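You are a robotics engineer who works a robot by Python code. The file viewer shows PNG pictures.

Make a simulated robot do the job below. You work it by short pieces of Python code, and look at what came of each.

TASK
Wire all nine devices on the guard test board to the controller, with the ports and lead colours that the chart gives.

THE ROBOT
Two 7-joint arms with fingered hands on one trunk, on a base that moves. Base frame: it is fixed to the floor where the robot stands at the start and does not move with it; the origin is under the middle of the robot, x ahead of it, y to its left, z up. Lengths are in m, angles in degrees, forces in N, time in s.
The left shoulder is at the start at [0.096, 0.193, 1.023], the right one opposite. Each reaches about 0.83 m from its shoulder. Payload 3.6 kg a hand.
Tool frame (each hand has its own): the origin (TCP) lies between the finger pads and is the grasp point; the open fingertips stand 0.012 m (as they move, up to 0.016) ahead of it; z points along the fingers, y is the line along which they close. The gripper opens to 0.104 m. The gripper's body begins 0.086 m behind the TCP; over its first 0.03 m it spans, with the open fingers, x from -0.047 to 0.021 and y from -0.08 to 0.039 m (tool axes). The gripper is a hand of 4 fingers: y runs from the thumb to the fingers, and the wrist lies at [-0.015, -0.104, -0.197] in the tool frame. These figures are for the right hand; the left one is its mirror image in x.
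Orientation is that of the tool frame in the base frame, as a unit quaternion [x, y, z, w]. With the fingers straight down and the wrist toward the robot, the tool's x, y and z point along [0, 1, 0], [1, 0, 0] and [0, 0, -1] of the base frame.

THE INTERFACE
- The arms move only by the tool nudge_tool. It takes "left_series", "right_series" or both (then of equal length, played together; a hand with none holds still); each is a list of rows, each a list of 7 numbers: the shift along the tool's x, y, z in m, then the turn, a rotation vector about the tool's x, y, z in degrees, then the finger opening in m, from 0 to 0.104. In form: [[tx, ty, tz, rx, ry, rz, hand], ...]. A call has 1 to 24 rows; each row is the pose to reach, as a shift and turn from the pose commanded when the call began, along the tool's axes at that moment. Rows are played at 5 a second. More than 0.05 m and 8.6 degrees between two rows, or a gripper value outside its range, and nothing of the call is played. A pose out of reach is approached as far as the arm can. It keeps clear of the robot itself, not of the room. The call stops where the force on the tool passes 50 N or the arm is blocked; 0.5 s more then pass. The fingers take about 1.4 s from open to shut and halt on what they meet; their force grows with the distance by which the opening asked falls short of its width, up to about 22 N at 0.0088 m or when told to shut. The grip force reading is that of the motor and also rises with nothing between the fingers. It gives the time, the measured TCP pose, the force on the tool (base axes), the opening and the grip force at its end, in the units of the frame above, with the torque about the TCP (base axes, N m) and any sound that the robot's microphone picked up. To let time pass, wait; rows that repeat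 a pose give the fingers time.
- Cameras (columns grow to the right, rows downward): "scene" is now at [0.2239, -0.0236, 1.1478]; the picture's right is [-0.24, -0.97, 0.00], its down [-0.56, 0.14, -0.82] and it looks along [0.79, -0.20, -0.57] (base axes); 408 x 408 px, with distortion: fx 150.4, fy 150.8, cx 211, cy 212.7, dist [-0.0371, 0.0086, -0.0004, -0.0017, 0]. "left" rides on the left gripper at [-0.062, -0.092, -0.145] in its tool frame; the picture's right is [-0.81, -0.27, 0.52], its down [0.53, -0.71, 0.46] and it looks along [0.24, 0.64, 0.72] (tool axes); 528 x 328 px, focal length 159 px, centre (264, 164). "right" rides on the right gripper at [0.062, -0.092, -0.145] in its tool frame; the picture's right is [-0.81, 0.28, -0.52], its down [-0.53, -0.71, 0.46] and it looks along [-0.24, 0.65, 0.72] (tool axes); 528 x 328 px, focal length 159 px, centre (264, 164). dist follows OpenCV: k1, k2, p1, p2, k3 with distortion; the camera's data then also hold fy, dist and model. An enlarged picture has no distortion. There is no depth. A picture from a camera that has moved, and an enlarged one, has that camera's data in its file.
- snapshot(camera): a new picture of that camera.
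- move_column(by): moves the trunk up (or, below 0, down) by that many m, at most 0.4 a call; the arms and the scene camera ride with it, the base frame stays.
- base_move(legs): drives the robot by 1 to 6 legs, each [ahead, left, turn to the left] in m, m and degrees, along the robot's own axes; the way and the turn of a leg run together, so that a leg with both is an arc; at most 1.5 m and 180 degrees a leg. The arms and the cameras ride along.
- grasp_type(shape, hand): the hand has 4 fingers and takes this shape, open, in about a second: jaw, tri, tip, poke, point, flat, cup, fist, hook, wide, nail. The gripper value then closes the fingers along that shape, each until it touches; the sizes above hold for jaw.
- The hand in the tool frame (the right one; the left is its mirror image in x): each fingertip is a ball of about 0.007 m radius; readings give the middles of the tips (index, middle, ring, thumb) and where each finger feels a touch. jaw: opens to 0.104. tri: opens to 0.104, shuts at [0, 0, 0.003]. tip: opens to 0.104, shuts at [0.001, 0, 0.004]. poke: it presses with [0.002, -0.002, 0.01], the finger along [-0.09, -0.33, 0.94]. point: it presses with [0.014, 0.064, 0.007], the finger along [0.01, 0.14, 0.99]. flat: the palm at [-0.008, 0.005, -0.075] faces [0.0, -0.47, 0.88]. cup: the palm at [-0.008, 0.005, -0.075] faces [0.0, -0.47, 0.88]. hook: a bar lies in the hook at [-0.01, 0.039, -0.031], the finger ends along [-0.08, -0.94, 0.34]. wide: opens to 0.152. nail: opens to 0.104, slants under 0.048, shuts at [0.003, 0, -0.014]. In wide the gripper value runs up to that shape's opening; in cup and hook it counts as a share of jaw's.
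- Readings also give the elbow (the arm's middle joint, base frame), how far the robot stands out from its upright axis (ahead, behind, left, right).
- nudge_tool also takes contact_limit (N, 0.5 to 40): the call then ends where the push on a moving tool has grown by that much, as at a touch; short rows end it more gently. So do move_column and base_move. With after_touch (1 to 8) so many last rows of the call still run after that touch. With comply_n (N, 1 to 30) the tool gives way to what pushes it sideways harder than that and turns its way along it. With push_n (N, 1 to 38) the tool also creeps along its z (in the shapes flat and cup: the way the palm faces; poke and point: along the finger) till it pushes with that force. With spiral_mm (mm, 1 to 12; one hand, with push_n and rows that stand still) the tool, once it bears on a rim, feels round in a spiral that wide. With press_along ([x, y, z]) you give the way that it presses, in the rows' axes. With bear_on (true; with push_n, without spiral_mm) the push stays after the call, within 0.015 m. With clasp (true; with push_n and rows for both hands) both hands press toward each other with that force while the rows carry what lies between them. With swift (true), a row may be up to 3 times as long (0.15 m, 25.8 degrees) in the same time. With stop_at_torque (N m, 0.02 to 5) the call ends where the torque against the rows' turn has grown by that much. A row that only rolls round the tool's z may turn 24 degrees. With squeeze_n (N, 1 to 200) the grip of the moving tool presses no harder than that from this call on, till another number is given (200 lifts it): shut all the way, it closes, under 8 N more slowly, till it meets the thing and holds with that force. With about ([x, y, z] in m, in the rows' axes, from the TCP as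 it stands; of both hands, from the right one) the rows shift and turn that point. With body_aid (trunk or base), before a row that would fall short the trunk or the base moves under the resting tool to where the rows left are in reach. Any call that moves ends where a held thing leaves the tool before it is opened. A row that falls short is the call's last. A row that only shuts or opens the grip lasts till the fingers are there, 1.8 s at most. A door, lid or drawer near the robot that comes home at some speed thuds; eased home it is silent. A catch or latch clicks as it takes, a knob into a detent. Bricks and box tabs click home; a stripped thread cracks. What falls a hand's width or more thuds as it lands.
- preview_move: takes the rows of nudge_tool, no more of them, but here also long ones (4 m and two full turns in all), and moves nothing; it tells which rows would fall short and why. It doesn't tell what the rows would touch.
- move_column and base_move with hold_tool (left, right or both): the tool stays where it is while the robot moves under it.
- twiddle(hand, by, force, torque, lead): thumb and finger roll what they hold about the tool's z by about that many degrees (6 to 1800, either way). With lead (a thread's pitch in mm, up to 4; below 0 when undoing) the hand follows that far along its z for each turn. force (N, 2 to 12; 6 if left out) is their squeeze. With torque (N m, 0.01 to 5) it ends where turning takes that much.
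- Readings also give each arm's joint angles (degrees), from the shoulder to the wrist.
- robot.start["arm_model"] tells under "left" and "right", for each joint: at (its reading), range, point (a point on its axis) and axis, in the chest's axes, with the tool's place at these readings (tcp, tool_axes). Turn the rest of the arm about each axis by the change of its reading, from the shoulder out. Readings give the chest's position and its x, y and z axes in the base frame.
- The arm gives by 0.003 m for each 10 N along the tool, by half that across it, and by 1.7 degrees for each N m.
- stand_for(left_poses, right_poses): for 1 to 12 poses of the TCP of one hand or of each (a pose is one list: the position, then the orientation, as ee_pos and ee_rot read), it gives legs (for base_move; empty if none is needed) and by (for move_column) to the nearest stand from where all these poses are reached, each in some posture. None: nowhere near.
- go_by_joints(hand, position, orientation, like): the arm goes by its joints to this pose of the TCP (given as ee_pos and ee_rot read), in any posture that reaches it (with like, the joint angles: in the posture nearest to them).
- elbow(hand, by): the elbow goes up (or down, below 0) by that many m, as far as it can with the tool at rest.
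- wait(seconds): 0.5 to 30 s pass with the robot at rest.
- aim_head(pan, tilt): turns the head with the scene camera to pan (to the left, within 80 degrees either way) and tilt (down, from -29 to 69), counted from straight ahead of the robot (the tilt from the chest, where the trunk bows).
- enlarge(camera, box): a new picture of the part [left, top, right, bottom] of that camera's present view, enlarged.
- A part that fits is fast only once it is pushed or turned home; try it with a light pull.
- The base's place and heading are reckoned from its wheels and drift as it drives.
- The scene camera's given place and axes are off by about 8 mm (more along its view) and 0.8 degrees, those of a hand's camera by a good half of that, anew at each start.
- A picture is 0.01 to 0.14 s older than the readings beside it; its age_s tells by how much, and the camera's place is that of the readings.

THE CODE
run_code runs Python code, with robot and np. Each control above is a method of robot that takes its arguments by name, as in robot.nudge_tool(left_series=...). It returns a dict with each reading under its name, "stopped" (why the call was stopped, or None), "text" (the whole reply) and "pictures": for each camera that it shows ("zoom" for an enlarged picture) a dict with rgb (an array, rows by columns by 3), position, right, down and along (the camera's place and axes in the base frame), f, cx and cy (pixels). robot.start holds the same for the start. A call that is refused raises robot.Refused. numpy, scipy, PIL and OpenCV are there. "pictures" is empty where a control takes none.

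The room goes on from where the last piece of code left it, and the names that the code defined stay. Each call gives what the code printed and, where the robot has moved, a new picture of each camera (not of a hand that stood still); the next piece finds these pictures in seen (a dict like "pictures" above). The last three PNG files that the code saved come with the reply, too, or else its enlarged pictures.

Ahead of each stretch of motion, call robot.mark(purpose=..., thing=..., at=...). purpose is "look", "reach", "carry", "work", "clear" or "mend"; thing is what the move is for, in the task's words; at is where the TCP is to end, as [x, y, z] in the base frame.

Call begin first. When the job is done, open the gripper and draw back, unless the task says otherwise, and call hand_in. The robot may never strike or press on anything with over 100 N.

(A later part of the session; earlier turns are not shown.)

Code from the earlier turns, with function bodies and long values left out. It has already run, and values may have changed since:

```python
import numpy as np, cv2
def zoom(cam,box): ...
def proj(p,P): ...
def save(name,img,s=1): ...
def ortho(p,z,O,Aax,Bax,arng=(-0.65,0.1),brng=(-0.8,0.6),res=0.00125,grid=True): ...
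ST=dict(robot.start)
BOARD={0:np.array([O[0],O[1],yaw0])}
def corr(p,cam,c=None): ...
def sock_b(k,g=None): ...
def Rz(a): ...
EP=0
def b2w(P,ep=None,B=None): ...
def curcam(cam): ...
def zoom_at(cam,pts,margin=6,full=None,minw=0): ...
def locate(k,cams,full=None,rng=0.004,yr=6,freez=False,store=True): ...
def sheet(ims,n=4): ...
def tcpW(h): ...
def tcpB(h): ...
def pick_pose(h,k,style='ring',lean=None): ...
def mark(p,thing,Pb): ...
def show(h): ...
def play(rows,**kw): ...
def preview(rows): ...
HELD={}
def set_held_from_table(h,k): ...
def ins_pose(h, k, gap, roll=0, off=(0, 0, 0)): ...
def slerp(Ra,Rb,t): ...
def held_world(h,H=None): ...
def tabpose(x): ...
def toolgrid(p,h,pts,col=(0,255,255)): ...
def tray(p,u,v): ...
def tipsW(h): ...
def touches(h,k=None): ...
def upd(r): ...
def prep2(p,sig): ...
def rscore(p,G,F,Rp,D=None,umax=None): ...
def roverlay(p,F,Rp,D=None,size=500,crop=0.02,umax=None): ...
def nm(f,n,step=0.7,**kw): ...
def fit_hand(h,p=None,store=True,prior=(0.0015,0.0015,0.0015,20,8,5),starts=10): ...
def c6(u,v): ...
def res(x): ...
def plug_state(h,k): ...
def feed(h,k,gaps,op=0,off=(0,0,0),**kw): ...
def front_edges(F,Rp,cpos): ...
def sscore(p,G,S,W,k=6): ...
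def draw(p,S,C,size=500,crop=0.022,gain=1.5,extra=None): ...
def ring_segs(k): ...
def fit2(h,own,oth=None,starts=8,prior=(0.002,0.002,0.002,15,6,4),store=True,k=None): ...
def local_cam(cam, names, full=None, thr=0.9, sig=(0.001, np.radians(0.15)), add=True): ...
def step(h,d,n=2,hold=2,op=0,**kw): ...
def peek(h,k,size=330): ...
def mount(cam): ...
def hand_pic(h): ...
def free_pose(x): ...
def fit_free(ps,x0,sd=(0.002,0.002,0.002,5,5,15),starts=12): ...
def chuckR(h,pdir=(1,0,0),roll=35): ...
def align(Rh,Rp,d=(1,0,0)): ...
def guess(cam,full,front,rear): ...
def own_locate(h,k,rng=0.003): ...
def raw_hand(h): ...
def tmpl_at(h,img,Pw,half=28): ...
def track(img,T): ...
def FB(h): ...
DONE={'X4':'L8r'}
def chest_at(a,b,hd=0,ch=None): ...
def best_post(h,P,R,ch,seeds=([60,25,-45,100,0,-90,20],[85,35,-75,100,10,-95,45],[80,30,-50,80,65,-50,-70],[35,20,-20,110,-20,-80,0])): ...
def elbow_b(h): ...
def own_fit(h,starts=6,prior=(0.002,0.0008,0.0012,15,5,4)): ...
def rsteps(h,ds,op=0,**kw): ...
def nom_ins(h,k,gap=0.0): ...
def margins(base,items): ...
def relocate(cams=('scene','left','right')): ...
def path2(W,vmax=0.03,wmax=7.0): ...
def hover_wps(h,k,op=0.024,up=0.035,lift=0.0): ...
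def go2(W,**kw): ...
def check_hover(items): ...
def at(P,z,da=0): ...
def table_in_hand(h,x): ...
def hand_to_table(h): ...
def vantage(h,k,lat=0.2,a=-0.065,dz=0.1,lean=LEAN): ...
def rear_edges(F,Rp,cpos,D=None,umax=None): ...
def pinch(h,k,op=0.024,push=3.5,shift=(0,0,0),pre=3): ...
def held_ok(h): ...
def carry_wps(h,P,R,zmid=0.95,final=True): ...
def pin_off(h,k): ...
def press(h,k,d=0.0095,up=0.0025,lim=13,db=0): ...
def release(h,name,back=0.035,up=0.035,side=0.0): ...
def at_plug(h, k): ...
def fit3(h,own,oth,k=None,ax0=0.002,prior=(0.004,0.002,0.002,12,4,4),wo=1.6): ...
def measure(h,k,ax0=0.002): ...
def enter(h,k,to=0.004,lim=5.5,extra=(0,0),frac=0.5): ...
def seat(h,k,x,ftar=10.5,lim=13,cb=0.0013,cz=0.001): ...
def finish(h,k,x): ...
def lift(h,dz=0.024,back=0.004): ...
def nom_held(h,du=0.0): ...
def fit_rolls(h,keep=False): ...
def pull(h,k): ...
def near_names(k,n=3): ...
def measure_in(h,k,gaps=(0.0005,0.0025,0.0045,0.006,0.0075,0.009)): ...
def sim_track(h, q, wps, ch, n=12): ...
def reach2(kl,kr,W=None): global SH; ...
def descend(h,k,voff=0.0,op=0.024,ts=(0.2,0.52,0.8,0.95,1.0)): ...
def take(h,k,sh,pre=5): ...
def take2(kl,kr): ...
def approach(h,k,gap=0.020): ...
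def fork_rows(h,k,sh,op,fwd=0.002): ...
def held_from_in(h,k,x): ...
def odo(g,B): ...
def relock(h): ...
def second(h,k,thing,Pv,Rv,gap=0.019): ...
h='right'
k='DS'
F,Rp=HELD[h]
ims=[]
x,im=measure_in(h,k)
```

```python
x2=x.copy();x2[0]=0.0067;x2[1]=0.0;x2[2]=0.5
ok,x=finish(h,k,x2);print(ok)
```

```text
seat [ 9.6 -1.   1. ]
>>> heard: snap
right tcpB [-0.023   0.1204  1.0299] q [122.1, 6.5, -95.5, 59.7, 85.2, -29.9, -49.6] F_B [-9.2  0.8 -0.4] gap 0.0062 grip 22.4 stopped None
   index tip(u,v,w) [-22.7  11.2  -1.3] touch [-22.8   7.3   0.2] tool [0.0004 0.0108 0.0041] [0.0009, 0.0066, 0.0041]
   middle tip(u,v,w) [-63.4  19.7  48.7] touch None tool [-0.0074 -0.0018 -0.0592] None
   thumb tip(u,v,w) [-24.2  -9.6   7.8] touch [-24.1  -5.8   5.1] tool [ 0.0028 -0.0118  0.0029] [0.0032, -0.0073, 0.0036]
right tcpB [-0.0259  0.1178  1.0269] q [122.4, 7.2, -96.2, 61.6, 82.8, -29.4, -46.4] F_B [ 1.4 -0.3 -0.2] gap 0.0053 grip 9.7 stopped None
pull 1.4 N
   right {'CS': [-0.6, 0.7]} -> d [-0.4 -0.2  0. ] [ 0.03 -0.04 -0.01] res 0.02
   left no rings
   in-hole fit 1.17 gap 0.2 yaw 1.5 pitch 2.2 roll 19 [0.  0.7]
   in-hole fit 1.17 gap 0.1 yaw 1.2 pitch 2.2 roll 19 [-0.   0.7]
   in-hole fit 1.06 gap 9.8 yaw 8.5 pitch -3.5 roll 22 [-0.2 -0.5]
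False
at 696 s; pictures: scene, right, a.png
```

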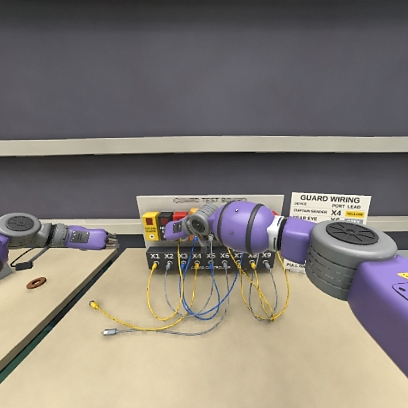

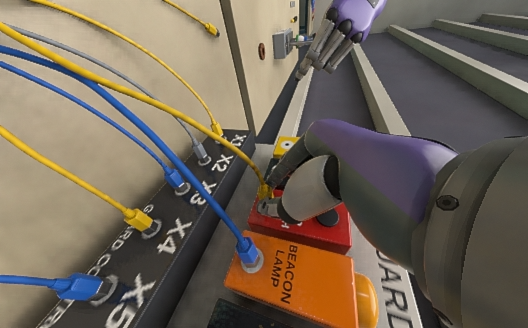

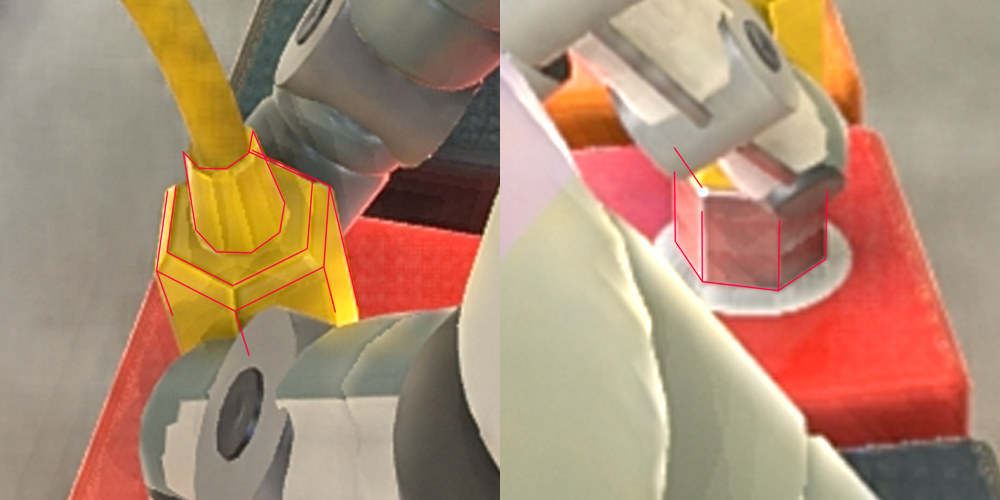

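```python
r=rsteps(h,[[-0.001,0,-0.0002],[-0.0018,0,-0.0003],[-0.0018,0,-0.0003],[-0.0018,0,-0.0003]])
if FB(h)[0]>2:
    release('right','yellow lead, plug in the door switch',back=0.05,up=0.04);DONE['DS']='L2r'
    full={c:curcam(c) for c in ('scene','left','right')}
    IM=[]
    for kk,cs in [('L8l',['scene','left','right']),('L6l',['scene','left','right'])]:
        ims,x=locate(kk,cs,full,rng=0.008,yr=8);IM+=ims
    save('a.png',sheet(IM,3))
    z=zoom_at('scene',[b2w([-0.12,0.47,0.82]),b2w([-0.27,0.0,0.82])],margin=10)
    save('b.png',ortho(corr(z,'scene'),0.8205,b2w([0,0,0]),*Rz(BOARD[EP][2]).T[:2],arng=(-0.32,-0.08),brng=(-0.05,0.52),res=0.0006))
```

```text
right tcpB [-0.0265  0.1183  1.0265] q [122.5, 7.4, -96.6, 62.3, 81.8, -29.3, -45.2] F_B [ 6.  -2.  -0.6] gap 0.0055 grip 22.0 stopped None
right tcpB [-0.0753  0.1174  1.0666] q [129.6, 13.1, -98.1, 78.7, 72.9, -33.1, -27.8] F_B [-0.3  0.8 -1. ] gap 0.0314 grip 0.1 stopped None
L8l [-0.1439  0.4458 63.734 ] score 0.45 moved [-0.9 -0.2]
L6l [-0.2455  0.3278 95.2857] score 0.39 moved [-14.4   9.3]
at 700 s; pictures: scene, right, a.png, b.png
```

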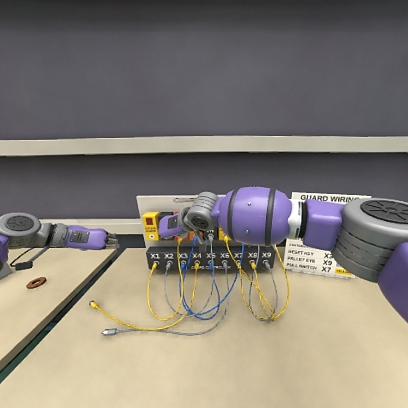

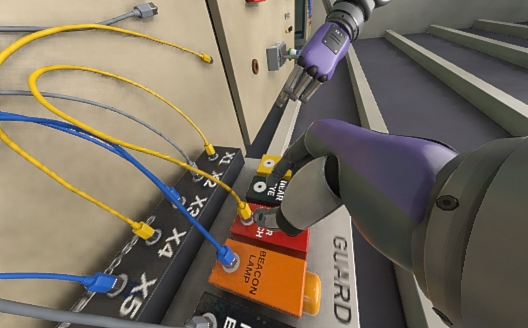

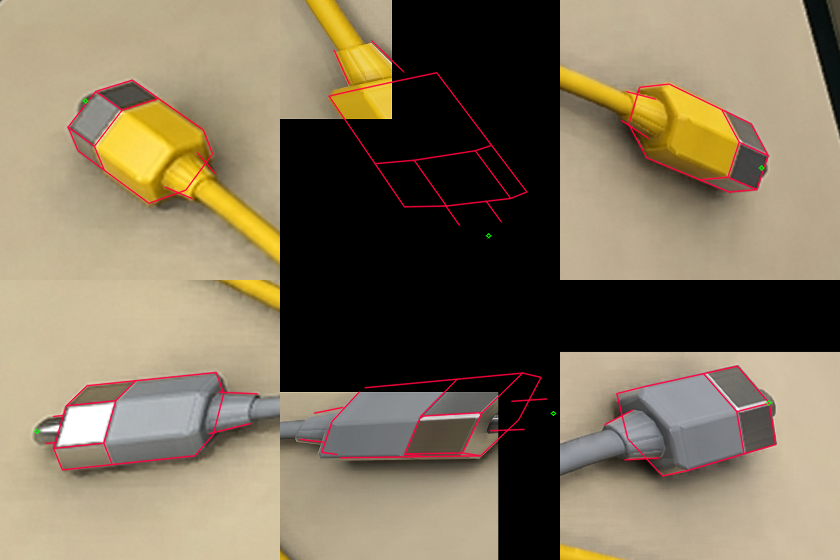

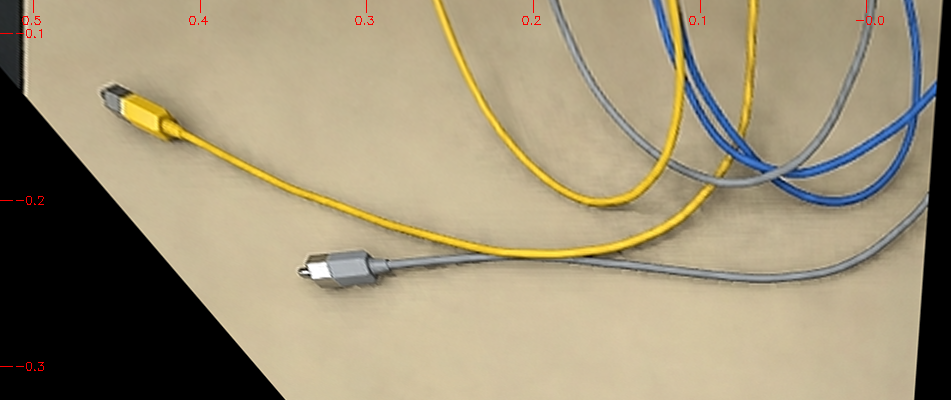

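```python
h='left';k='L8l'
mark('reach','yellow lead of X4, free plug',pick_pose(h,k)[0])
Pv,Rv=vantage('right','CS',lat=0.245,a=-0.09,dz=0.06)
W={h:hover_wps(h,k,0.024,up=0.025),'right':[(Pv,Rv,0.03)]}
r=go2(W)
if r and not r['stopped'] and np.linalg.norm(tcpB(h)[0]-W[h][-1][0])<0.008:
    play({h:descend(h,k)});sh,im=at_plug(h,k);print(sh,ST.get(h+'_touch'));save('a.png',im)
```

```text
left tcpB [-0.1554  0.4225  0.855 ] q [70.6, 67.2, -63.0, 102.7, 6.1, -52.0, 19.1] F_B [-0.7 -0.6 -0.6] gap 0.0234 grip 0.0 stopped None
right tcpB [-0.0911 -0.0029  1.0831] q [131.9, 34.4, -98.8, 96.7, 71.3, -31.8, -29.8] F_B [ 0.   0.1 -0.3] gap 0.0314 grip 0.1 stopped None
  elbow left [-0.565   0.4695  1.0657] err [ 0.3  0.6 -0.5]
  elbow right [-0.4004 -0.3475  1.2239] err [-1.1  1.7 -0.1]
left tcpB [-0.1561  0.4222  0.8317] q [68.0, 65.5, -62.9, 99.9, 2.2, -49.7, 22.2] F_B [0.  0.4 0.1] gap 0.0234 grip 0.0 stopped None
   fit [0.57 0.  ] shift [0.3 1.1 0.1] roll,pitch,yaw [-1.5  0.2 -1.3] pin tip moves [ 0.3  0.4 -0.1]
   fit [0.57 0.  ] shift [0.3 1.1 0. ] roll,pitch,yaw [-1.6  0.2 -1.4] pin tip moves [ 0.3  0.3 -0.1]
   tips middle (u,v,w) [-24.4  -0.8   4.2] plug [-0.1443  0.4463 62.4047] z 0.8250
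[0.0004 0.0019 0.    ] None
at 704 s; pictures: scene, right, left, a.png
```

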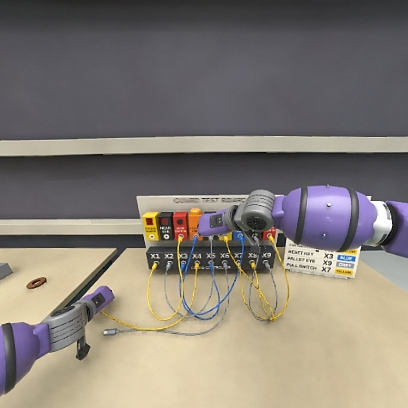

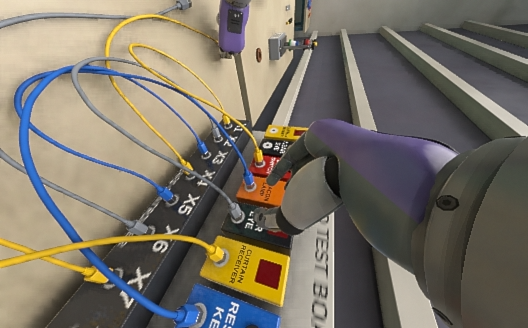

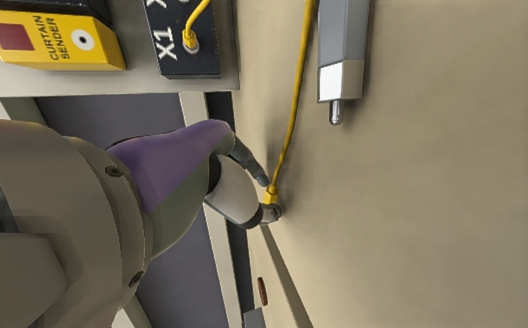

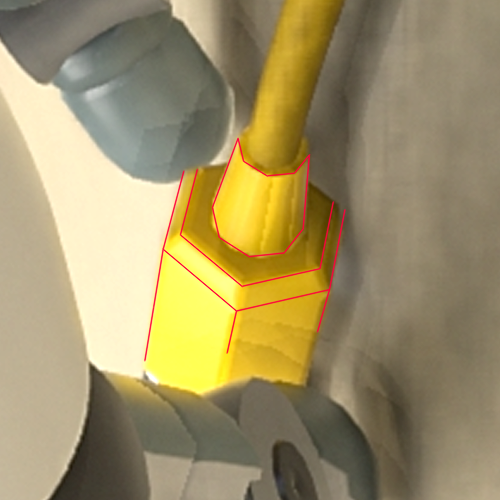

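```python
im=take(h,k,sh,pre=4)
if im is not None:
    save('b.png',im)
    k='CS';P,R=ins_pose(h,k,0.021,off=(0,0.0012,-0.001));p0,R0=tcpB(h)
    mark('carry','yellow lead of X4, plug to the curtain sender',ins_pose(h,k,0)[0])
    W={h:[(np.array([-0.155,0.35,0.955]),slerp(R0,R,0.5),0),(np.array([-0.11,0.265,1.025]),R,0),(P+[-0.025,0,0.002],R,0),(P,R,0)]}
    r=go2(W,vmax=0.022,wmax=5.5)
    if r and not r['stopped']: touches(h);relock(h);save('a.png',measure(h,k,ax0=0.004))
```

```text
left tcpB [-0.1548  0.4239  0.8298] q [67.8, 65.2, -62.8, 99.1, 1.6, -49.2, 22.5] F_B [ 0.5 -0.8  3.8] gap 0.0126 grip 21.9 stopped None
   index tip(u,v,w) [-22.1 -10.9   2. ] touch [-21.4  -8.3   2.3] tool [-0.0008  0.0098  0.0037] [-0.0001, 0.0072, 0.0041]
   middle tip(u,v,w) [-57.9   2.   41.6] touch None tool [ 0.0087 -0.0034 -0.0488] None
   thumb tip(u,v,w) [-23.3  12.4   3.1] touch [-22.9   9.    1.6] tool [-0.0001 -0.0135  0.0023] [-0.0012, -0.0101, 0.0035]
left tcpB [-0.1563  0.4201  0.8521] q [69.3, 67.0, -62.0, 102.9, 5.1, -51.8, 20.0] F_B [ 0.6 -0.5 -0.5] gap 0.01 grip 9.6 stopped None
   fit [0.64 0.  ] shift [-0.6 -0.2 -0.6] roll,pitch,yaw [-1.5  0.1 -0.7] pin tip moves [-0.6 -0.6 -0.6]
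   fit [0.64 0.  ] shift [-0.7 -0.2 -0.5] roll,pitch,yaw [-1.4  0.1 -0.6] pin tip moves [-0.7 -0.5 -0.6]
   index tip(u,v,w) [-20.4 -12.1  -1.3] touch [-20.3  -7.3   0.1] tool [-0.001   0.0115  0.0039] [-0.0006, 0.0065, 0.0039]
   middle tip(u,v,w) [-65.4  -8.8  45.7] touch None tool [ 0.008  -0.0026 -0.059 ] None
   thumb tip(u,v,w) [-21.3  12.3   5.2] touch [-21.3   8.    2.2] tool [-0.0004 -0.0137  0.0029] [-0.0021, -0.0089, 0.0041]
left tcpB [-0.0431  0.2419  1.0257] q [101.0, 53.6, -63.3, 79.6, 103.1, -43.6, -94.3] F_B [0.3 0.3 0.7] gap 0.0113 grip 9.1 stopped None
  elbow left [-0.4663  0.4283  1.113 ] err [ 1.   1.  -1.1]
   index tip(u,v,w) [-20.4 -12.1  -1.3] touch [-20.2  -8.1   1.7] tool [-0.001   0.0115  0.0039] [0.0008, 0.007, 0.0029]
   middle tip(u,v,w) [-65.4  -8.8  45.7] touch None tool [ 0.008  -0.0026 -0.059 ] None
   thumb tip(u,v,w) [-20.3  12.1   5.6] touch [-20.2   7.7   3.3] tool [ 0.0005 -0.0136  0.0035] [-0.0005, -0.0088, 0.0043]
   fit [0.56 0.  ] shift [ 0.1  0.1 -0.1] roll,pitch,yaw [-0.4 -3.4 -1.5] pin tip moves [ 0.1 -0.7  1.8]
   fit [0.56 0.  ] shift [ 0.1  0.1 -0.1] roll,pitch,yaw [-0.4 -3.4 -1.5] pin tip moves [ 0.1 -0.7  1.8]
   left no rings
   right {'CS': [0.1, -0.6], 'NE': [0.2, -0.6]} -> d [ 0.2  0.2 -0.1] [-0.    0.04  0.01] res 0.07
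   fit [0.57 0.52] shift [ 0.8  0.1 -0.4] roll,pitch,yaw [ 1.  -3.1  0.8] pin tip moves [0.8 0.5 1.4]
   fit [0.57 0.52] shift [ 0.8  0.1 -0.4] roll,pitch,yaw [ 1.  -3.1  0.8] pin tip moves [0.8 0.5 1.4]
   fit [0.57 0.52] shift [ 0.8  0.  -0.3] roll,pitch,yaw [ 1.  -3.1  0.7] pin tip moves [0.7 0.4 1.4]
   face gap 19.2 mm pin tip off (b,z) [2.9 0.9] axis (b,z) deg [1.3 5.9]
at 711 s; pictures: scene, left, b.png, a.png
```

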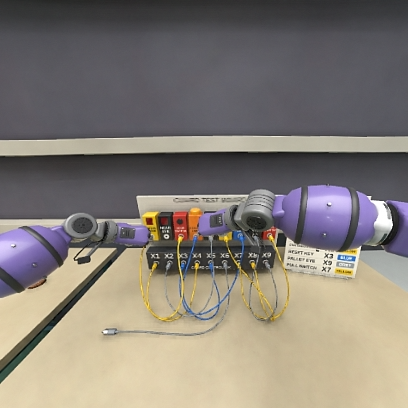

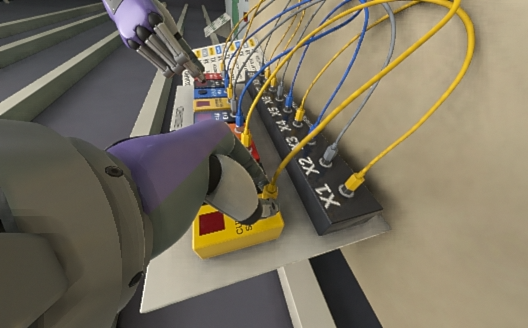

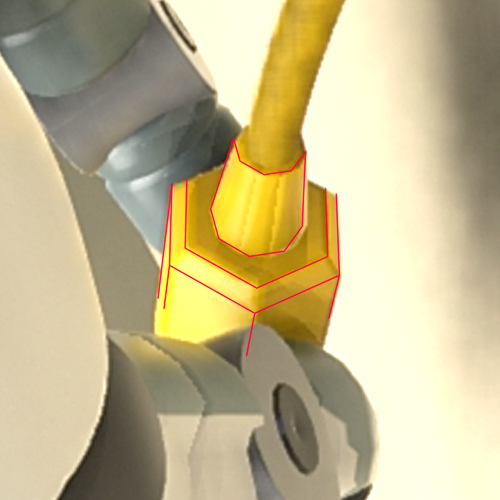

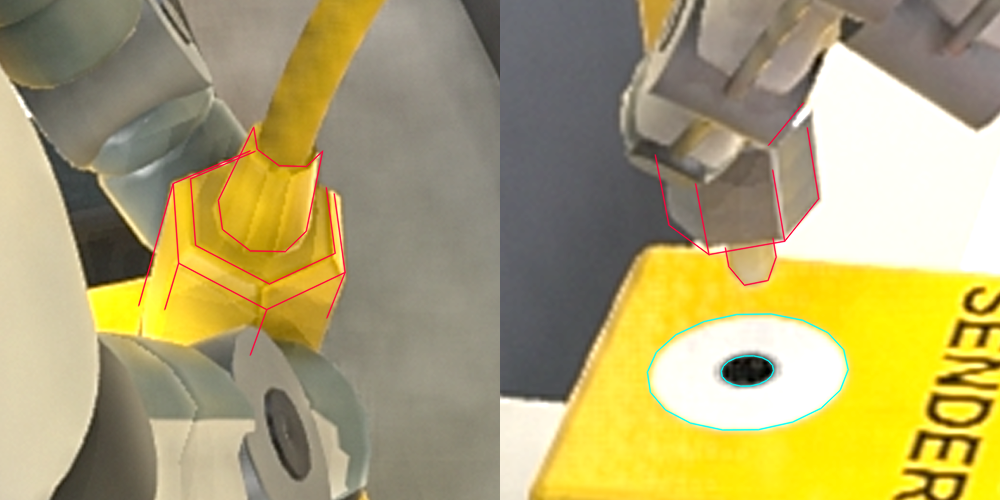

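```python
def ring_check(cam,ks):
    ims=[]
    for kk in ks:
        z=corr(zoom_at(cam,[b2w(sock_b(kk))],margin=24),cam);ims.append(draw(z,ring_segs(kk),b2w(sock_b(kk)),crop=0.02,gain=1.0))
        s=sock_b(kk);k_=0.02*z['f']/((b2w(s)-z['position'])@z['along']);u=proj(z,b2w([s,s+[0,0.001,0],s+[0,0,0.001],s+[0.001,0,0]]));print(kk,'px per mm b,z,a',np.round((u[1:]-u[0])*250/k_,1).tolist())
    return np.hstack(ims)
save('a.png',ring_check('left',('CS','X1')))
```

```text
CS px per mm b,z,a [[3.5, 11.4], [-12.0, 2.8], [-1.0, 5.8]]
X1 px per mm b,z,a [[7.5, 10.4], [-10.4, 2.4], [-5.7, 6.9]]
at 711 s; pictures: a.png
```

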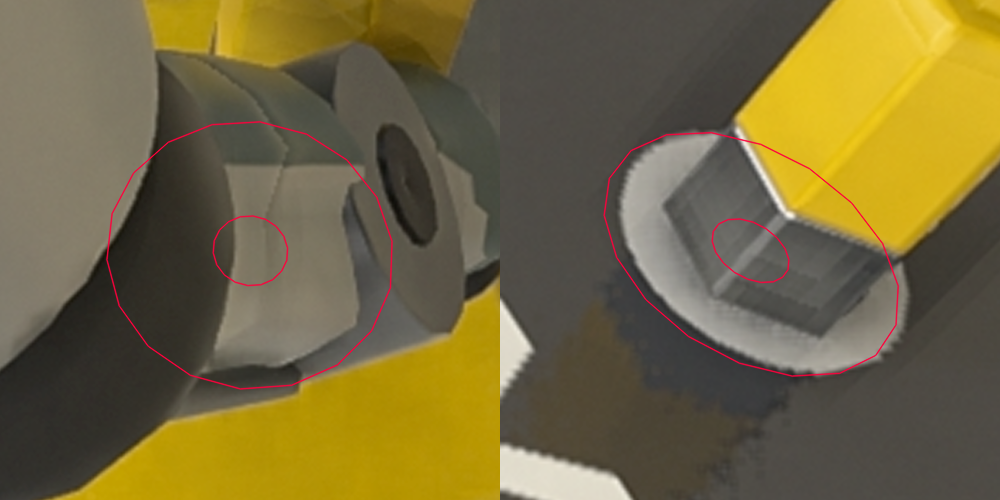

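```python
mark('work','yellow lead, press plug into the curtain sender',ins_pose(h,k,0.0)[0])
enter(h,k,frac=0.35,extra=(0.0003,0.0002));x,im=measure_in(h,k);save('a.png',im)
```

```text
left tcpB [-0.0283  0.2392  1.0263] q [102.6, 49.3, -62.5, 72.4, 105.0, -48.0, -98.0] F_B [-4.  -0.1 -0.7] gap 0.0109 grip 22.2 stopped None
   index tip(u,v,w) [-22.6 -11.3  -2.6] touch [-21.7  -8.    0.5] tool [-0.0025  0.011   0.0038] [-0.0004, 0.0069, 0.003]
   middle tip(u,v,w) [-60.8 -13.7  49.9] touch None tool [ 0.0082 -0.0014 -0.0591] None
   thumb tip(u,v,w) [-22.7  11.9   6.4] touch [-23.6   7.3   3.7] tool [-0.0012 -0.0138  0.0022] [-0.0027, -0.0087, 0.0024]
   face gap 4.5 mm pin tip off (b,z) [-0.4  0.4] axis (b,z) deg [0.2 4.2]
   left no rings
   right {'NE': [0.0, -0.5]} -> d [0.2 0.  0. ] [-0.01  0.03  0.  ] res 0.01
   in-hole fit 1.13 gap 6.7 yaw 5.3 pitch 5.9 roll -19 [-0.2  0.1]
   in-hole fit 1.13 gap 6.7 yaw 5.3 pitch 5.9 roll -19 [-0.2  0.1]
   in-hole fit 1.13 gap 6.7 yaw 5.3 pitch 5.9 roll -19 [-0.2  0.1]
at 713 s; pictures: scene, left, a.png
```

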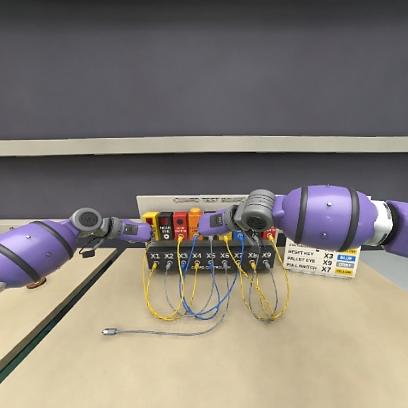

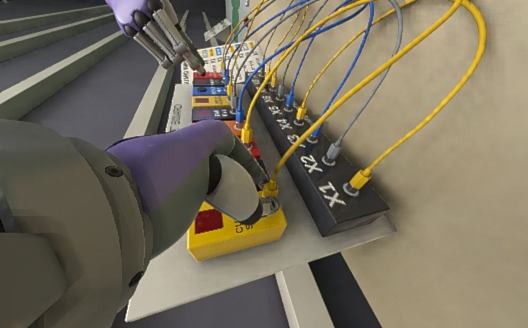

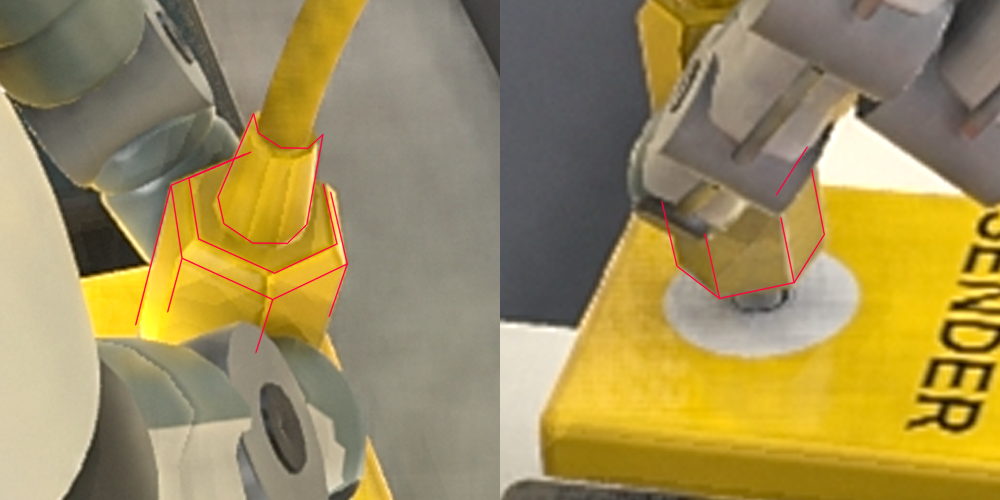

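```python
x2=x.copy();x2[1]=2.5;x2[2]=4.0
ok,x=finish(h,k,x2);print(ok)
```

```text
seat [9.8 2.3 2.7]
>>> heard: snap
left tcpB [-0.0214  0.24    1.0284] q [104.1, 47.7, -64.1, 68.6, 107.4, -48.9, -100.7] F_B [-9.4 -3.8 -1.9] gap 0.0101 grip 22.4 stopped None
   index tip(u,v,w) [-21.3 -12.   -1.2] touch [-22.4  -7.4  -0. ] tool [-0.0005  0.0112  0.0036] [-0.0014, 0.0065, 0.0029]
   middle tip(u,v,w) [-60.8 -13.7  49.9] touch None tool [ 0.0082 -0.0014 -0.0591] None
   thumb tip(u,v,w) [-23.4  10.2   5.9] touch [-23.4   6.9   2.9] tool [-0.0016 -0.0121  0.0017] [-0.003, -0.008, 0.003]
left tcpB [-0.0242  0.2392  1.0252] q [103.4, 48.8, -64.2, 71.0, 106.3, -47.3, -99.2] F_B [3.1 1.8 0. ] gap 0.0098 grip 22.5 stopped None
pull 3.1 N
   left no rings
   right {'NE': [0.3, -0.4]} -> d [0.2 0.1 0. ] [-0.02  0.03  0.  ] res 0.01
   in-hole fit 1.17 gap 0.4 yaw 2.2 pitch 4.3 roll -15 [-0.4 -0.2]
   in-hole fit 1.17 gap 0.4 yaw 2.2 pitch 4.3 roll -15 [-0.4 -0.2]
   in-hole fit 0.98 gap 3.1 yaw -0.7 pitch 1.4 roll -19 [-0.5 -0.9]
True
at 715 s; pictures: scene, left, a.png
```

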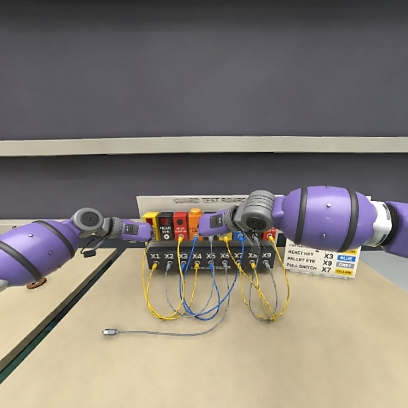

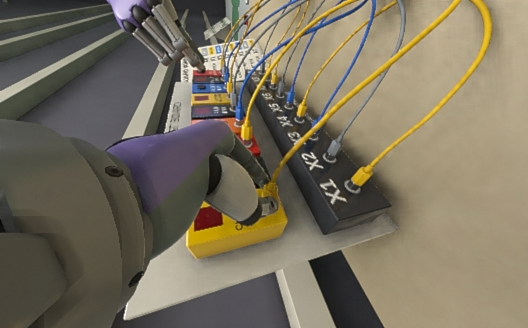

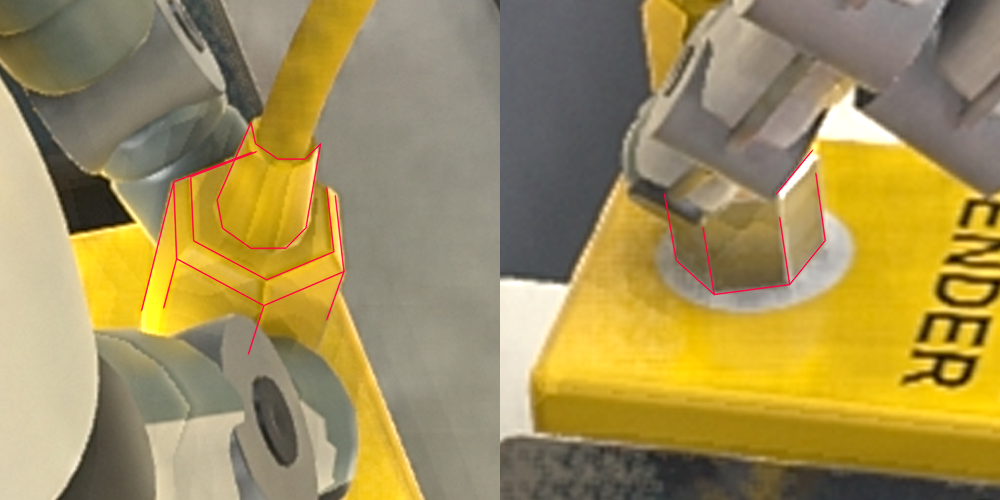

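```python
release('left','yellow lead, plug in the curtain sender',back=0.05,up=0.04);DONE['CS']='L8l'
h='left';k='L6l'
full={c:curcam(c) for c in ('scene','right')}
ims,x=locate(k,['scene','right'],full,rng=0.004,yr=4);save('b.png',sheet(ims,2))
mark('reach','grey lead of X6, free plug',pick_pose(h,k)[0])
Pg,Rg=pick_pose(h,k);p0,R0=tcpB(h);P=Pg.copy();P[2]=0.856
W={h:[(np.array([-0.185,0.295,1.025]),slerp(R0,Rg,0.3),0.026),(np.array([-0.25,0.308,0.925]),slerp(R0,Rg,0.85),0.024),(P,Rg,0.024)]}
r=go2(W,vmax=0.028,wmax=7)
if r and not r['stopped'] and np.linalg.norm(tcpB(h)[0]-P)<0.008:
    play({h:descend(h,k)});sh,im=at_plug(h,k);print(sh,ST.get(h+'_touch'));save('a.png',im)
```

```text
left tcpB [-0.0738  0.2388  1.066 ] q [105.1, 57.7, -63.5, 86.5, 102.9, -48.5, -87.5] F_B [ 0.1 -0.4 -0.1] gap 0.0282 grip 0.1 stopped None
L6l [-0.2437  0.3293 91.7178] score 0.36 moved [1.9 1.5]
left tcpB [-0.2463  0.3039  0.8554] q [81.1, 48.6, -78.8, 115.9, 3.8, -108.3, 42.2] F_B [ 0.2 -1.   0.1] gap 0.0231 grip 0.0 stopped None
  elbow left [-0.4808  0.4051  1.0297] err [-3.4  1.3 -0.6]
left tcpB [-0.2394  0.3047  0.8319] q [79.1, 47.5, -79.9, 112.4, 1.4, -105.0, 43.7] F_B [-0.1 -0.4 -0.4] gap 0.0231 grip 0.0 stopped None
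   fit [0.59 0.  ] shift [-0.   0.8  0.9] roll,pitch,yaw [ 0.5  0.4 -2.5] pin tip moves [-0.  -0.6  0.6]
   fit [0.59 0.  ] shift [-0.1  0.8  0.9] roll,pitch,yaw [ 0.5  0.5 -2.7] pin tip moves [-0.1 -0.7  0.6]
   tips middle (u,v,w) [-22.5  -3.7   3.3] plug [-0.2435  0.3292 89.2038] z 0.8257
[-0.0026  0.      0.    ] None
at 723 s; pictures: scene, left, b.png, a.png
```

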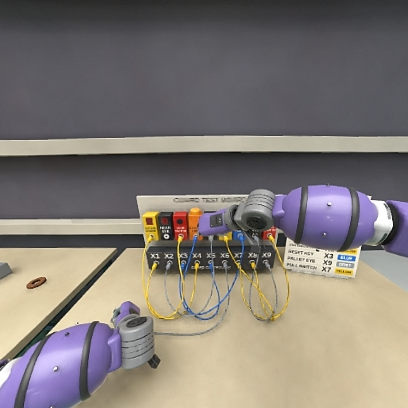

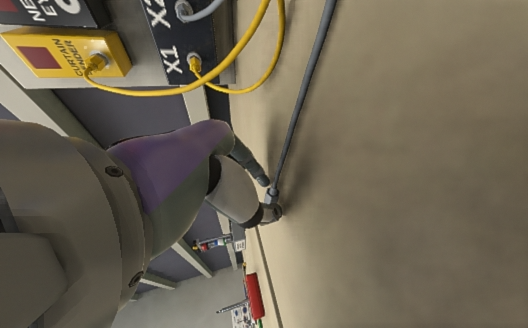

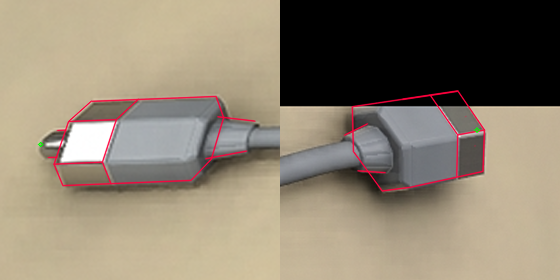

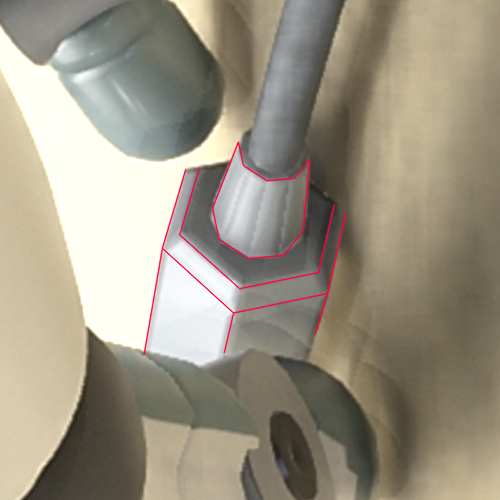

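```python
im=take(h,k,sh,pre=4)
if im is not None:
    save('b.png',im)
    k='NE';P,R=ins_pose(h,k,0.021);p0,R0=tcpB(h)
    mark('carry','grey lead of X6, plug to the near eye',ins_pose(h,k,0)[0])
    W={h:[(np.array([-0.245,0.235,0.955]),slerp(R0,R,0.5),0),(np.array([-0.195,0.187,1.035]),slerp(R0,R,0.93),0),(np.array([-0.125,0.18,1.037]),R,0)]}
    r=go2(W,vmax=0.022,wmax=6);touches(h)
    save('a.png',zoom('scene',[90,180,300,390])['rgb'],2)
```

```text
left tcpB [-0.2424  0.3045  0.8299] q [78.6, 47.6, -80.0, 112.7, 0.8, -105.2, 44.0] F_B [0.3 0.6 4.9] gap 0.0081 grip 21.9 stopped None
   index tip(u,v,w) [-19.9 -12.9   1.1] touch [-20.5  -8.6   2.3] tool [-0.0004  0.0116  0.0059] [0.0003, 0.0073, 0.0048]
   middle tip(u,v,w) [-58.7   0.5  40.6] touch None tool [ 0.0073 -0.0027 -0.0487] None
   thumb tip(u,v,w) [-23.   11.6   2.4] touch [-22.6   8.1   0.9] tool [-0.0005 -0.013   0.0032] [-0.0016, -0.0095, 0.0043]
left tcpB [-0.2414  0.303   0.8525] q [80.1, 48.0, -78.3, 115.3, 2.6, -107.6, 41.9] F_B [-1.3  0.1  0.4] gap 0.0059 grip 9.8 stopped None
   fit [0.62 0.  ] shift [-0.2  0.2 -1. ] roll,pitch,yaw [ 1.6  0.9 -2. ] pin tip moves [-0.3 -0.9 -1.5]
   fit [0.62 0.  ] shift [-0.4  0.3 -0.9] roll,pitch,yaw [ 1.6  1.  -2. ] pin tip moves [-0.4 -0.9 -1.5]
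   index tip(u,v,w) [-21.  -13.2  -1.6] touch [-20.6  -7.7   1. ] tool [-0.0023  0.0124  0.0042] [-0.0006, 0.0066, 0.0038]
   middle tip(u,v,w) [-65.4  -7.6  46.3] touch None tool [ 0.0088 -0.0028 -0.0586] None
   thumb tip(u,v,w) [-22.3  12.5   3.8] touch [-21.9   7.9   2. ] tool [-0.0015 -0.0139  0.0034] [-0.0022, -0.0091, 0.0042]
left tcpB [-0.1243  0.1797  1.0381] q [109.0, 63.4, -77.4, 108.3, 81.8, -33.9, -59.4] F_B [-0.8 -0.5 -0.2] gap 0.007 grip 9.8 stopped None
  elbow left [-0.5048  0.4579  1.1419] err [ 0.7 -0.3  1.1]
   index tip(u,v,w) [-19.2 -12.7  -1.2] touch [-20.6  -8.3   1. ] tool [-0.001   0.0119  0.0055] [-0.0005, 0.0071, 0.0037]
   middle tip(u,v,w) [-65.4  -7.6  46.3] touch None tool [ 0.0088 -0.0028 -0.0586] None
   thumb tip(u,v,w) [-21.3  11.8   3.5] touch [-22.1   6.5   2.2] tool [-0.0011 -0.0131  0.0043] [-0.002, -0.0077, 0.0037]
at 731 s; pictures: scene, left, b.png, a.png
```

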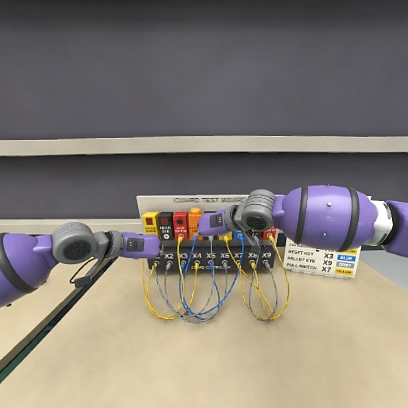

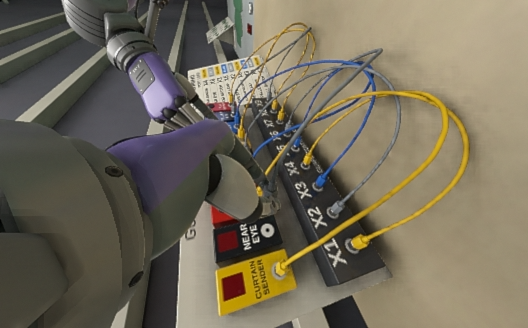

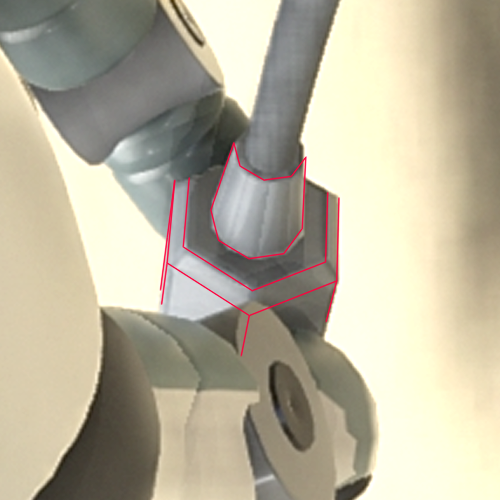

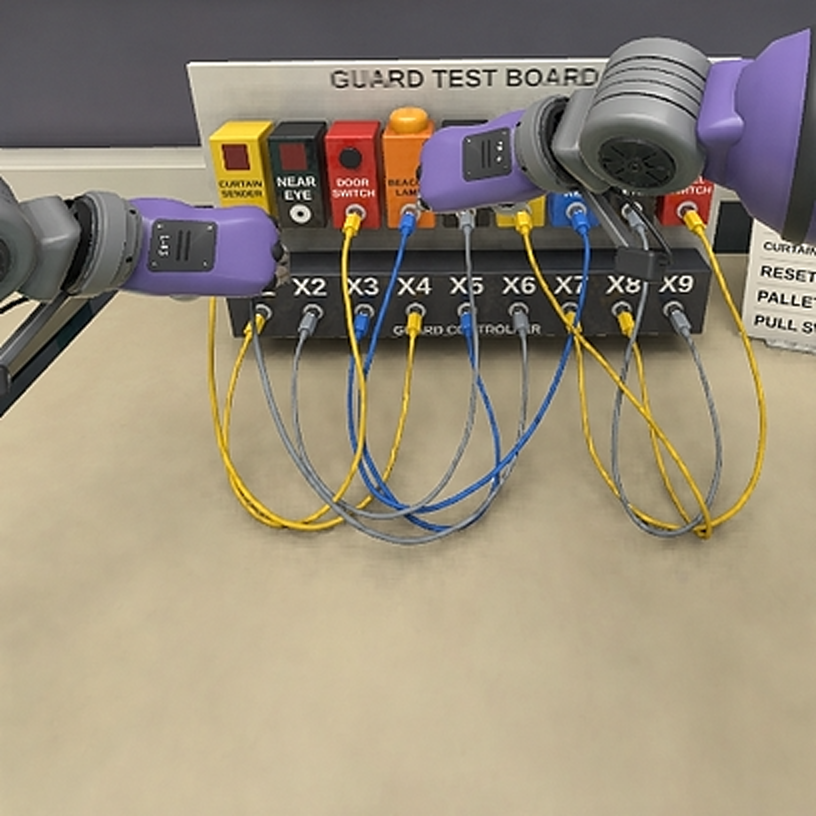

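```python
relock(h);P,R=ins_pose(h,k,0.020,off=(0,0.0006,-0.0005))
r=go2({h:[(P+[-0.03,0,0.004],R,0),(P,R,0)]},vmax=0.016,wmax=4)
if r and not r['stopped']:
    touches(h);relock(h);save('a.png',measure(h,k,ax0=0.003));save('b.png',ring_check('left',('NE','CS')))
```

```text
fit [0.5 0. ] shift [-0.2 -0.4 -0.1] roll,pitch,yaw [-2.2 -4.4  3.8] pin tip moves [-0.4  1.7  2.4]
   fit [0.49 0.  ] shift [ 0.  -0.7 -0.1] roll,pitch,yaw [-1.6 -5.6  2.1] pin tip moves [-0.2  0.5  3. ]
left tcpB [-0.0445  0.1796  1.0264] q [108.4, 49.4, -74.1, 81.1, 104.0, -40.6, -88.7] F_B [ 0.2  0.4 -0.2] gap 0.007 grip 9.6 stopped None
  elbow left [-0.4424  0.4069  1.1314] err [-1.4 -0.8 -1.3]
   index tip(u,v,w) [-19.7 -12.   -2.5] touch [-20.3  -7.8  -0.8] tool [-0.0001  0.0115  0.0052] [-0.0004, 0.007, 0.0044]
   middle tip(u,v,w) [-62.4 -12.4  47.7] touch None tool [ 0.0088 -0.0028 -0.0586] None
   thumb tip(u,v,w) [-19.8  10.5   7.6] touch [-20.4   6.8   4.3] tool [ 0.0008 -0.013   0.0029] [-0.0009, -0.0084, 0.0038]
   fit [0.43 0.  ] shift [-0.2  0.7  1. ] roll,pitch,yaw [ 3.3 -1.2 -2.5] pin tip moves [-0.2 -0.7  1.7]
   fit [0.42 0.  ] shift [0.2 0.5 0.6] roll,pitch,yaw [ 0.4 -1.3 -2.3] pin tip moves [ 0.2 -0.8  1.3]
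   left no rings
   right {'NE': [0.3, -0.5]} -> d [0.2 0.1 0. ] [-0.02  0.03  0.  ] res 0.01
   fit [0.41 0.47] shift [ 1.9 -2.2 -1.3] roll,pitch,yaw [ 0.2 -2.1  0.2] pin tip moves [ 1.8 -2.1 -0.1]
   fit [0.41 0.47] shift [ 1.9 -2.2 -1.3] roll,pitch,yaw [ 0.3 -2.2  0.3] pin tip moves [ 1.9 -2.1 -0.1]
   fit [0.4  0.47] shift [ 2.7 -2.5 -1.6] roll,pitch,yaw [ 0.8 -3.   0.8] pin tip moves [ 2.7 -2.   0.1]
   face gap 19.8 mm pin tip off (b,z) [-2.2  0.5] axis (b,z) deg [-0.8  4. ]
NE px per mm b,z,a [[3.6, 11.3], [-11.9, 2.7], [-1.2, 6.2]]
CS px per mm b,z,a [[4.4, 14.0], [-11.6, 3.8], [-2.1, 3.4]]
at 733 s; pictures: scene, left, a.png, b.png
```

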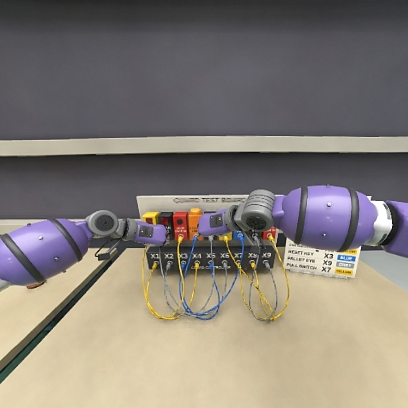

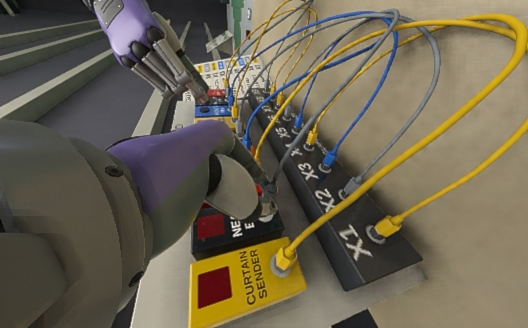

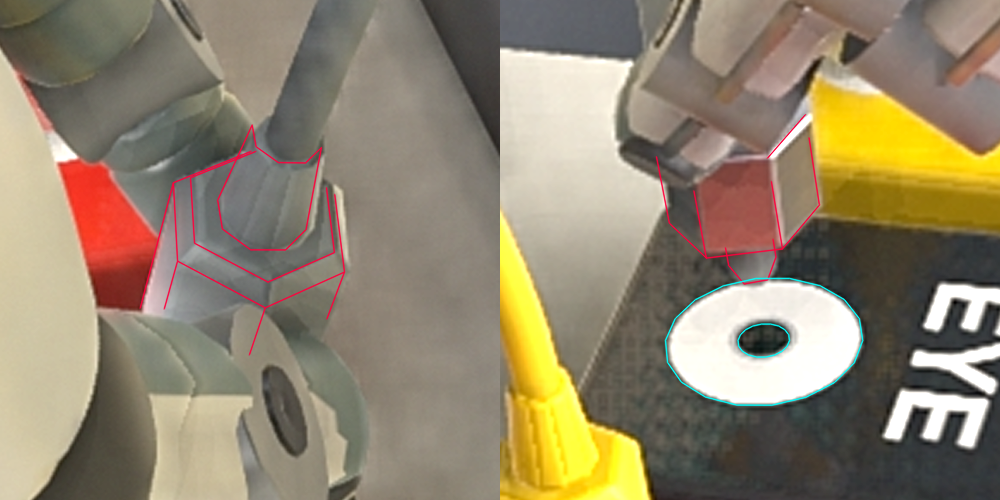

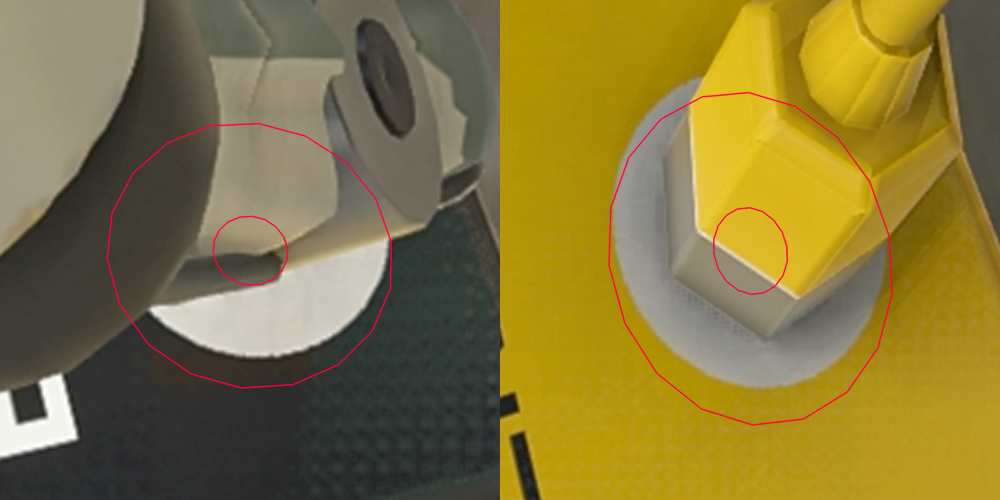

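```python
A=np.array([[3.6,-11.9,-1.2],[11.3,2.7,6.2],[4.4,-11.6,-2.1],[14,3.8,3.4]]);y=np.array([0,-30,0,-32.]);d=np.linalg.solve(A.T@A+np.eye(3)*2,A.T@y);print(d)
off=Rz(BOARD[EP][2])@(-np.array([d[2],d[0],d[1]])*1e-3)
own=corr(zoom('left',[216,168,316,230]),'left');own['position']=own['position']+off
F,Rp=held_world(h);full=curcam('right');c,n=local_cam('right',['NE'],full)
oth=corr(zoom_at('right',[F+Rp[:,0]*0.012,F-Rp[:,0]*0.02,b2w(sock_b(k))],margin=10,full=full),'right',c)
p,R=tcpW(h);HELD[h]=(HELD[h][0]+R.T@off,HELD[h][1])
save('a.png',fit3(h,own,oth,k=k,ax0=0.0));plug_state(h,k)
```

```text
[-1.871  -0.4722 -1.1717]
   right {'NE': [0.3, -0.5]} -> d [0.2 0.1 0. ] [-0.02  0.03  0.  ] res 0.01
   fit [0.43 0.5 ] shift [-0.9 -0.2 -0.4] roll,pitch,yaw [ 1.9  1.2 -2.7] pin tip moves [-0.9 -1.7 -1.1]
   fit [0.42 0.49] shift [ 0.1 -0.2 -0.5] roll,pitch,yaw [-4.   1.1  0. ] pin tip moves [ 0.1 -0.2 -1.1]
   fit [0.42 0.49] shift [ 0.1 -0.2 -0.5] roll,pitch,yaw [-4.   1.1  0. ] pin tip moves [ 0.1 -0.2 -1.1]
   face gap 19.6 mm pin tip off (b,z) [-2.2  0.4] axis (b,z) deg [-3.7  3.5]
at 733 s; pictures: a.png
```

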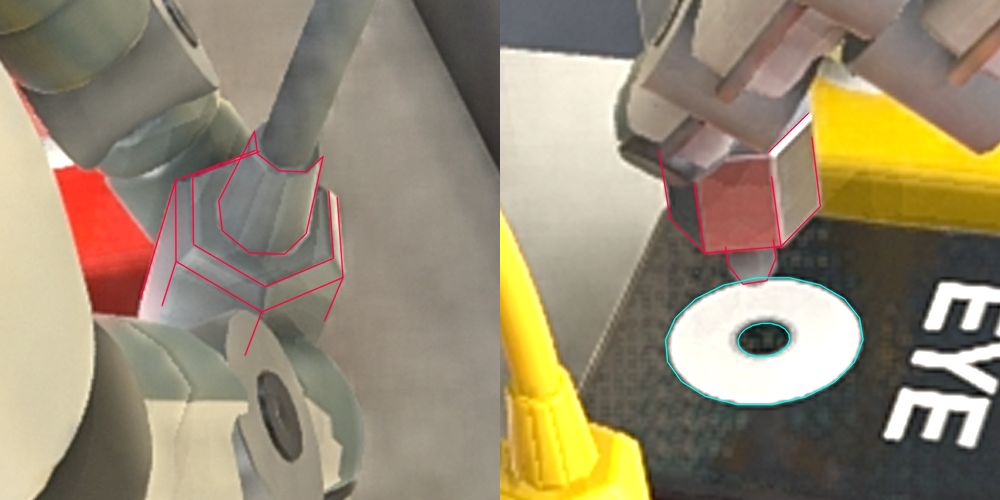

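```python
mark('work','grey lead, press plug into the near eye',ins_pose(h,k,0.0)[0])
enter(h,k,frac=0.2,extra=(-0.0009,0.0002));x,im=measure_in(h,k);save('a.png',im);save('b.png',ring_check('left',('NE','CS')))
```

```text
left tcpB [-0.0313  0.1784  1.0267] q [108.5, 46.5, -73.1, 76.1, 105.1, -42.5, -91.2] F_B [-0.4  0.1 -0.2] gap 0.0065 grip 20.1 stopped stopped in row 6 (left hand): the force on the tool changed by as much as was asked; the commanded pose now lies on the row's line, as far along as the tool got
   index tip(u,v,w) [-20.6 -12.1  -1.7] touch [-21.2  -7.8   0.2] tool [-0.0001  0.0115  0.0052] [0.0002, 0.0069, 0.0043]
   middle tip(u,v,w) [-61.5 -11.3  50.2] touch None tool [ 0.0088 -0.0028 -0.0586] None
   thumb tip(u,v,w) [-23.6  10.7   5.4] touch [-22.8   6.7   3. ] tool [-0.0006 -0.0124  0.0026] [-0.0012, -0.0079, 0.004]
   face gap 6.4 mm pin tip off (b,z) [-3.5  0.4] axis (b,z) deg [-3.7  3.1]
Traceback (most recent call last):
  File "code211", line 2, in <module>
    enter(h,k,frac=0.2,extra=(-0.0009,0.0002));x,im=measure_in(h,k);save('a.png',im);save('b.png',ring_check('left',('NE','CS')))
                                                    ~~~~~~~~~~^^^^^
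  File "code145", line 4, in measure_in
    full=curcam(cam);c,n=local_cam(cam,[x for x in near_names(k) if x!=k and x not in DONE],full,add=False)
                         ~~~~~~~~~^^^^^^^^^^^^^^^^^^^^^^^^^^^^^^^^^^^^^^^^^^^^^^^^^^^^^^^^^^^^^^^^^^^^^^^^^
  File "code12", line 21, in b2w
    return np.asarray(P,float)@Rz(B[2]).T+np.array([B[0],B[1],0])
           ~~~~~~~~~~~~~~~~~~~^~~~~~~~~~~
ValueError: matmul: Input operand 1 has a mismatch in its core dimension 0, with gufunc signature (n?,k),(k,m?)->(n?,m?) (size 3 is different from 0)
at 734 s; pictures: scene, left
```

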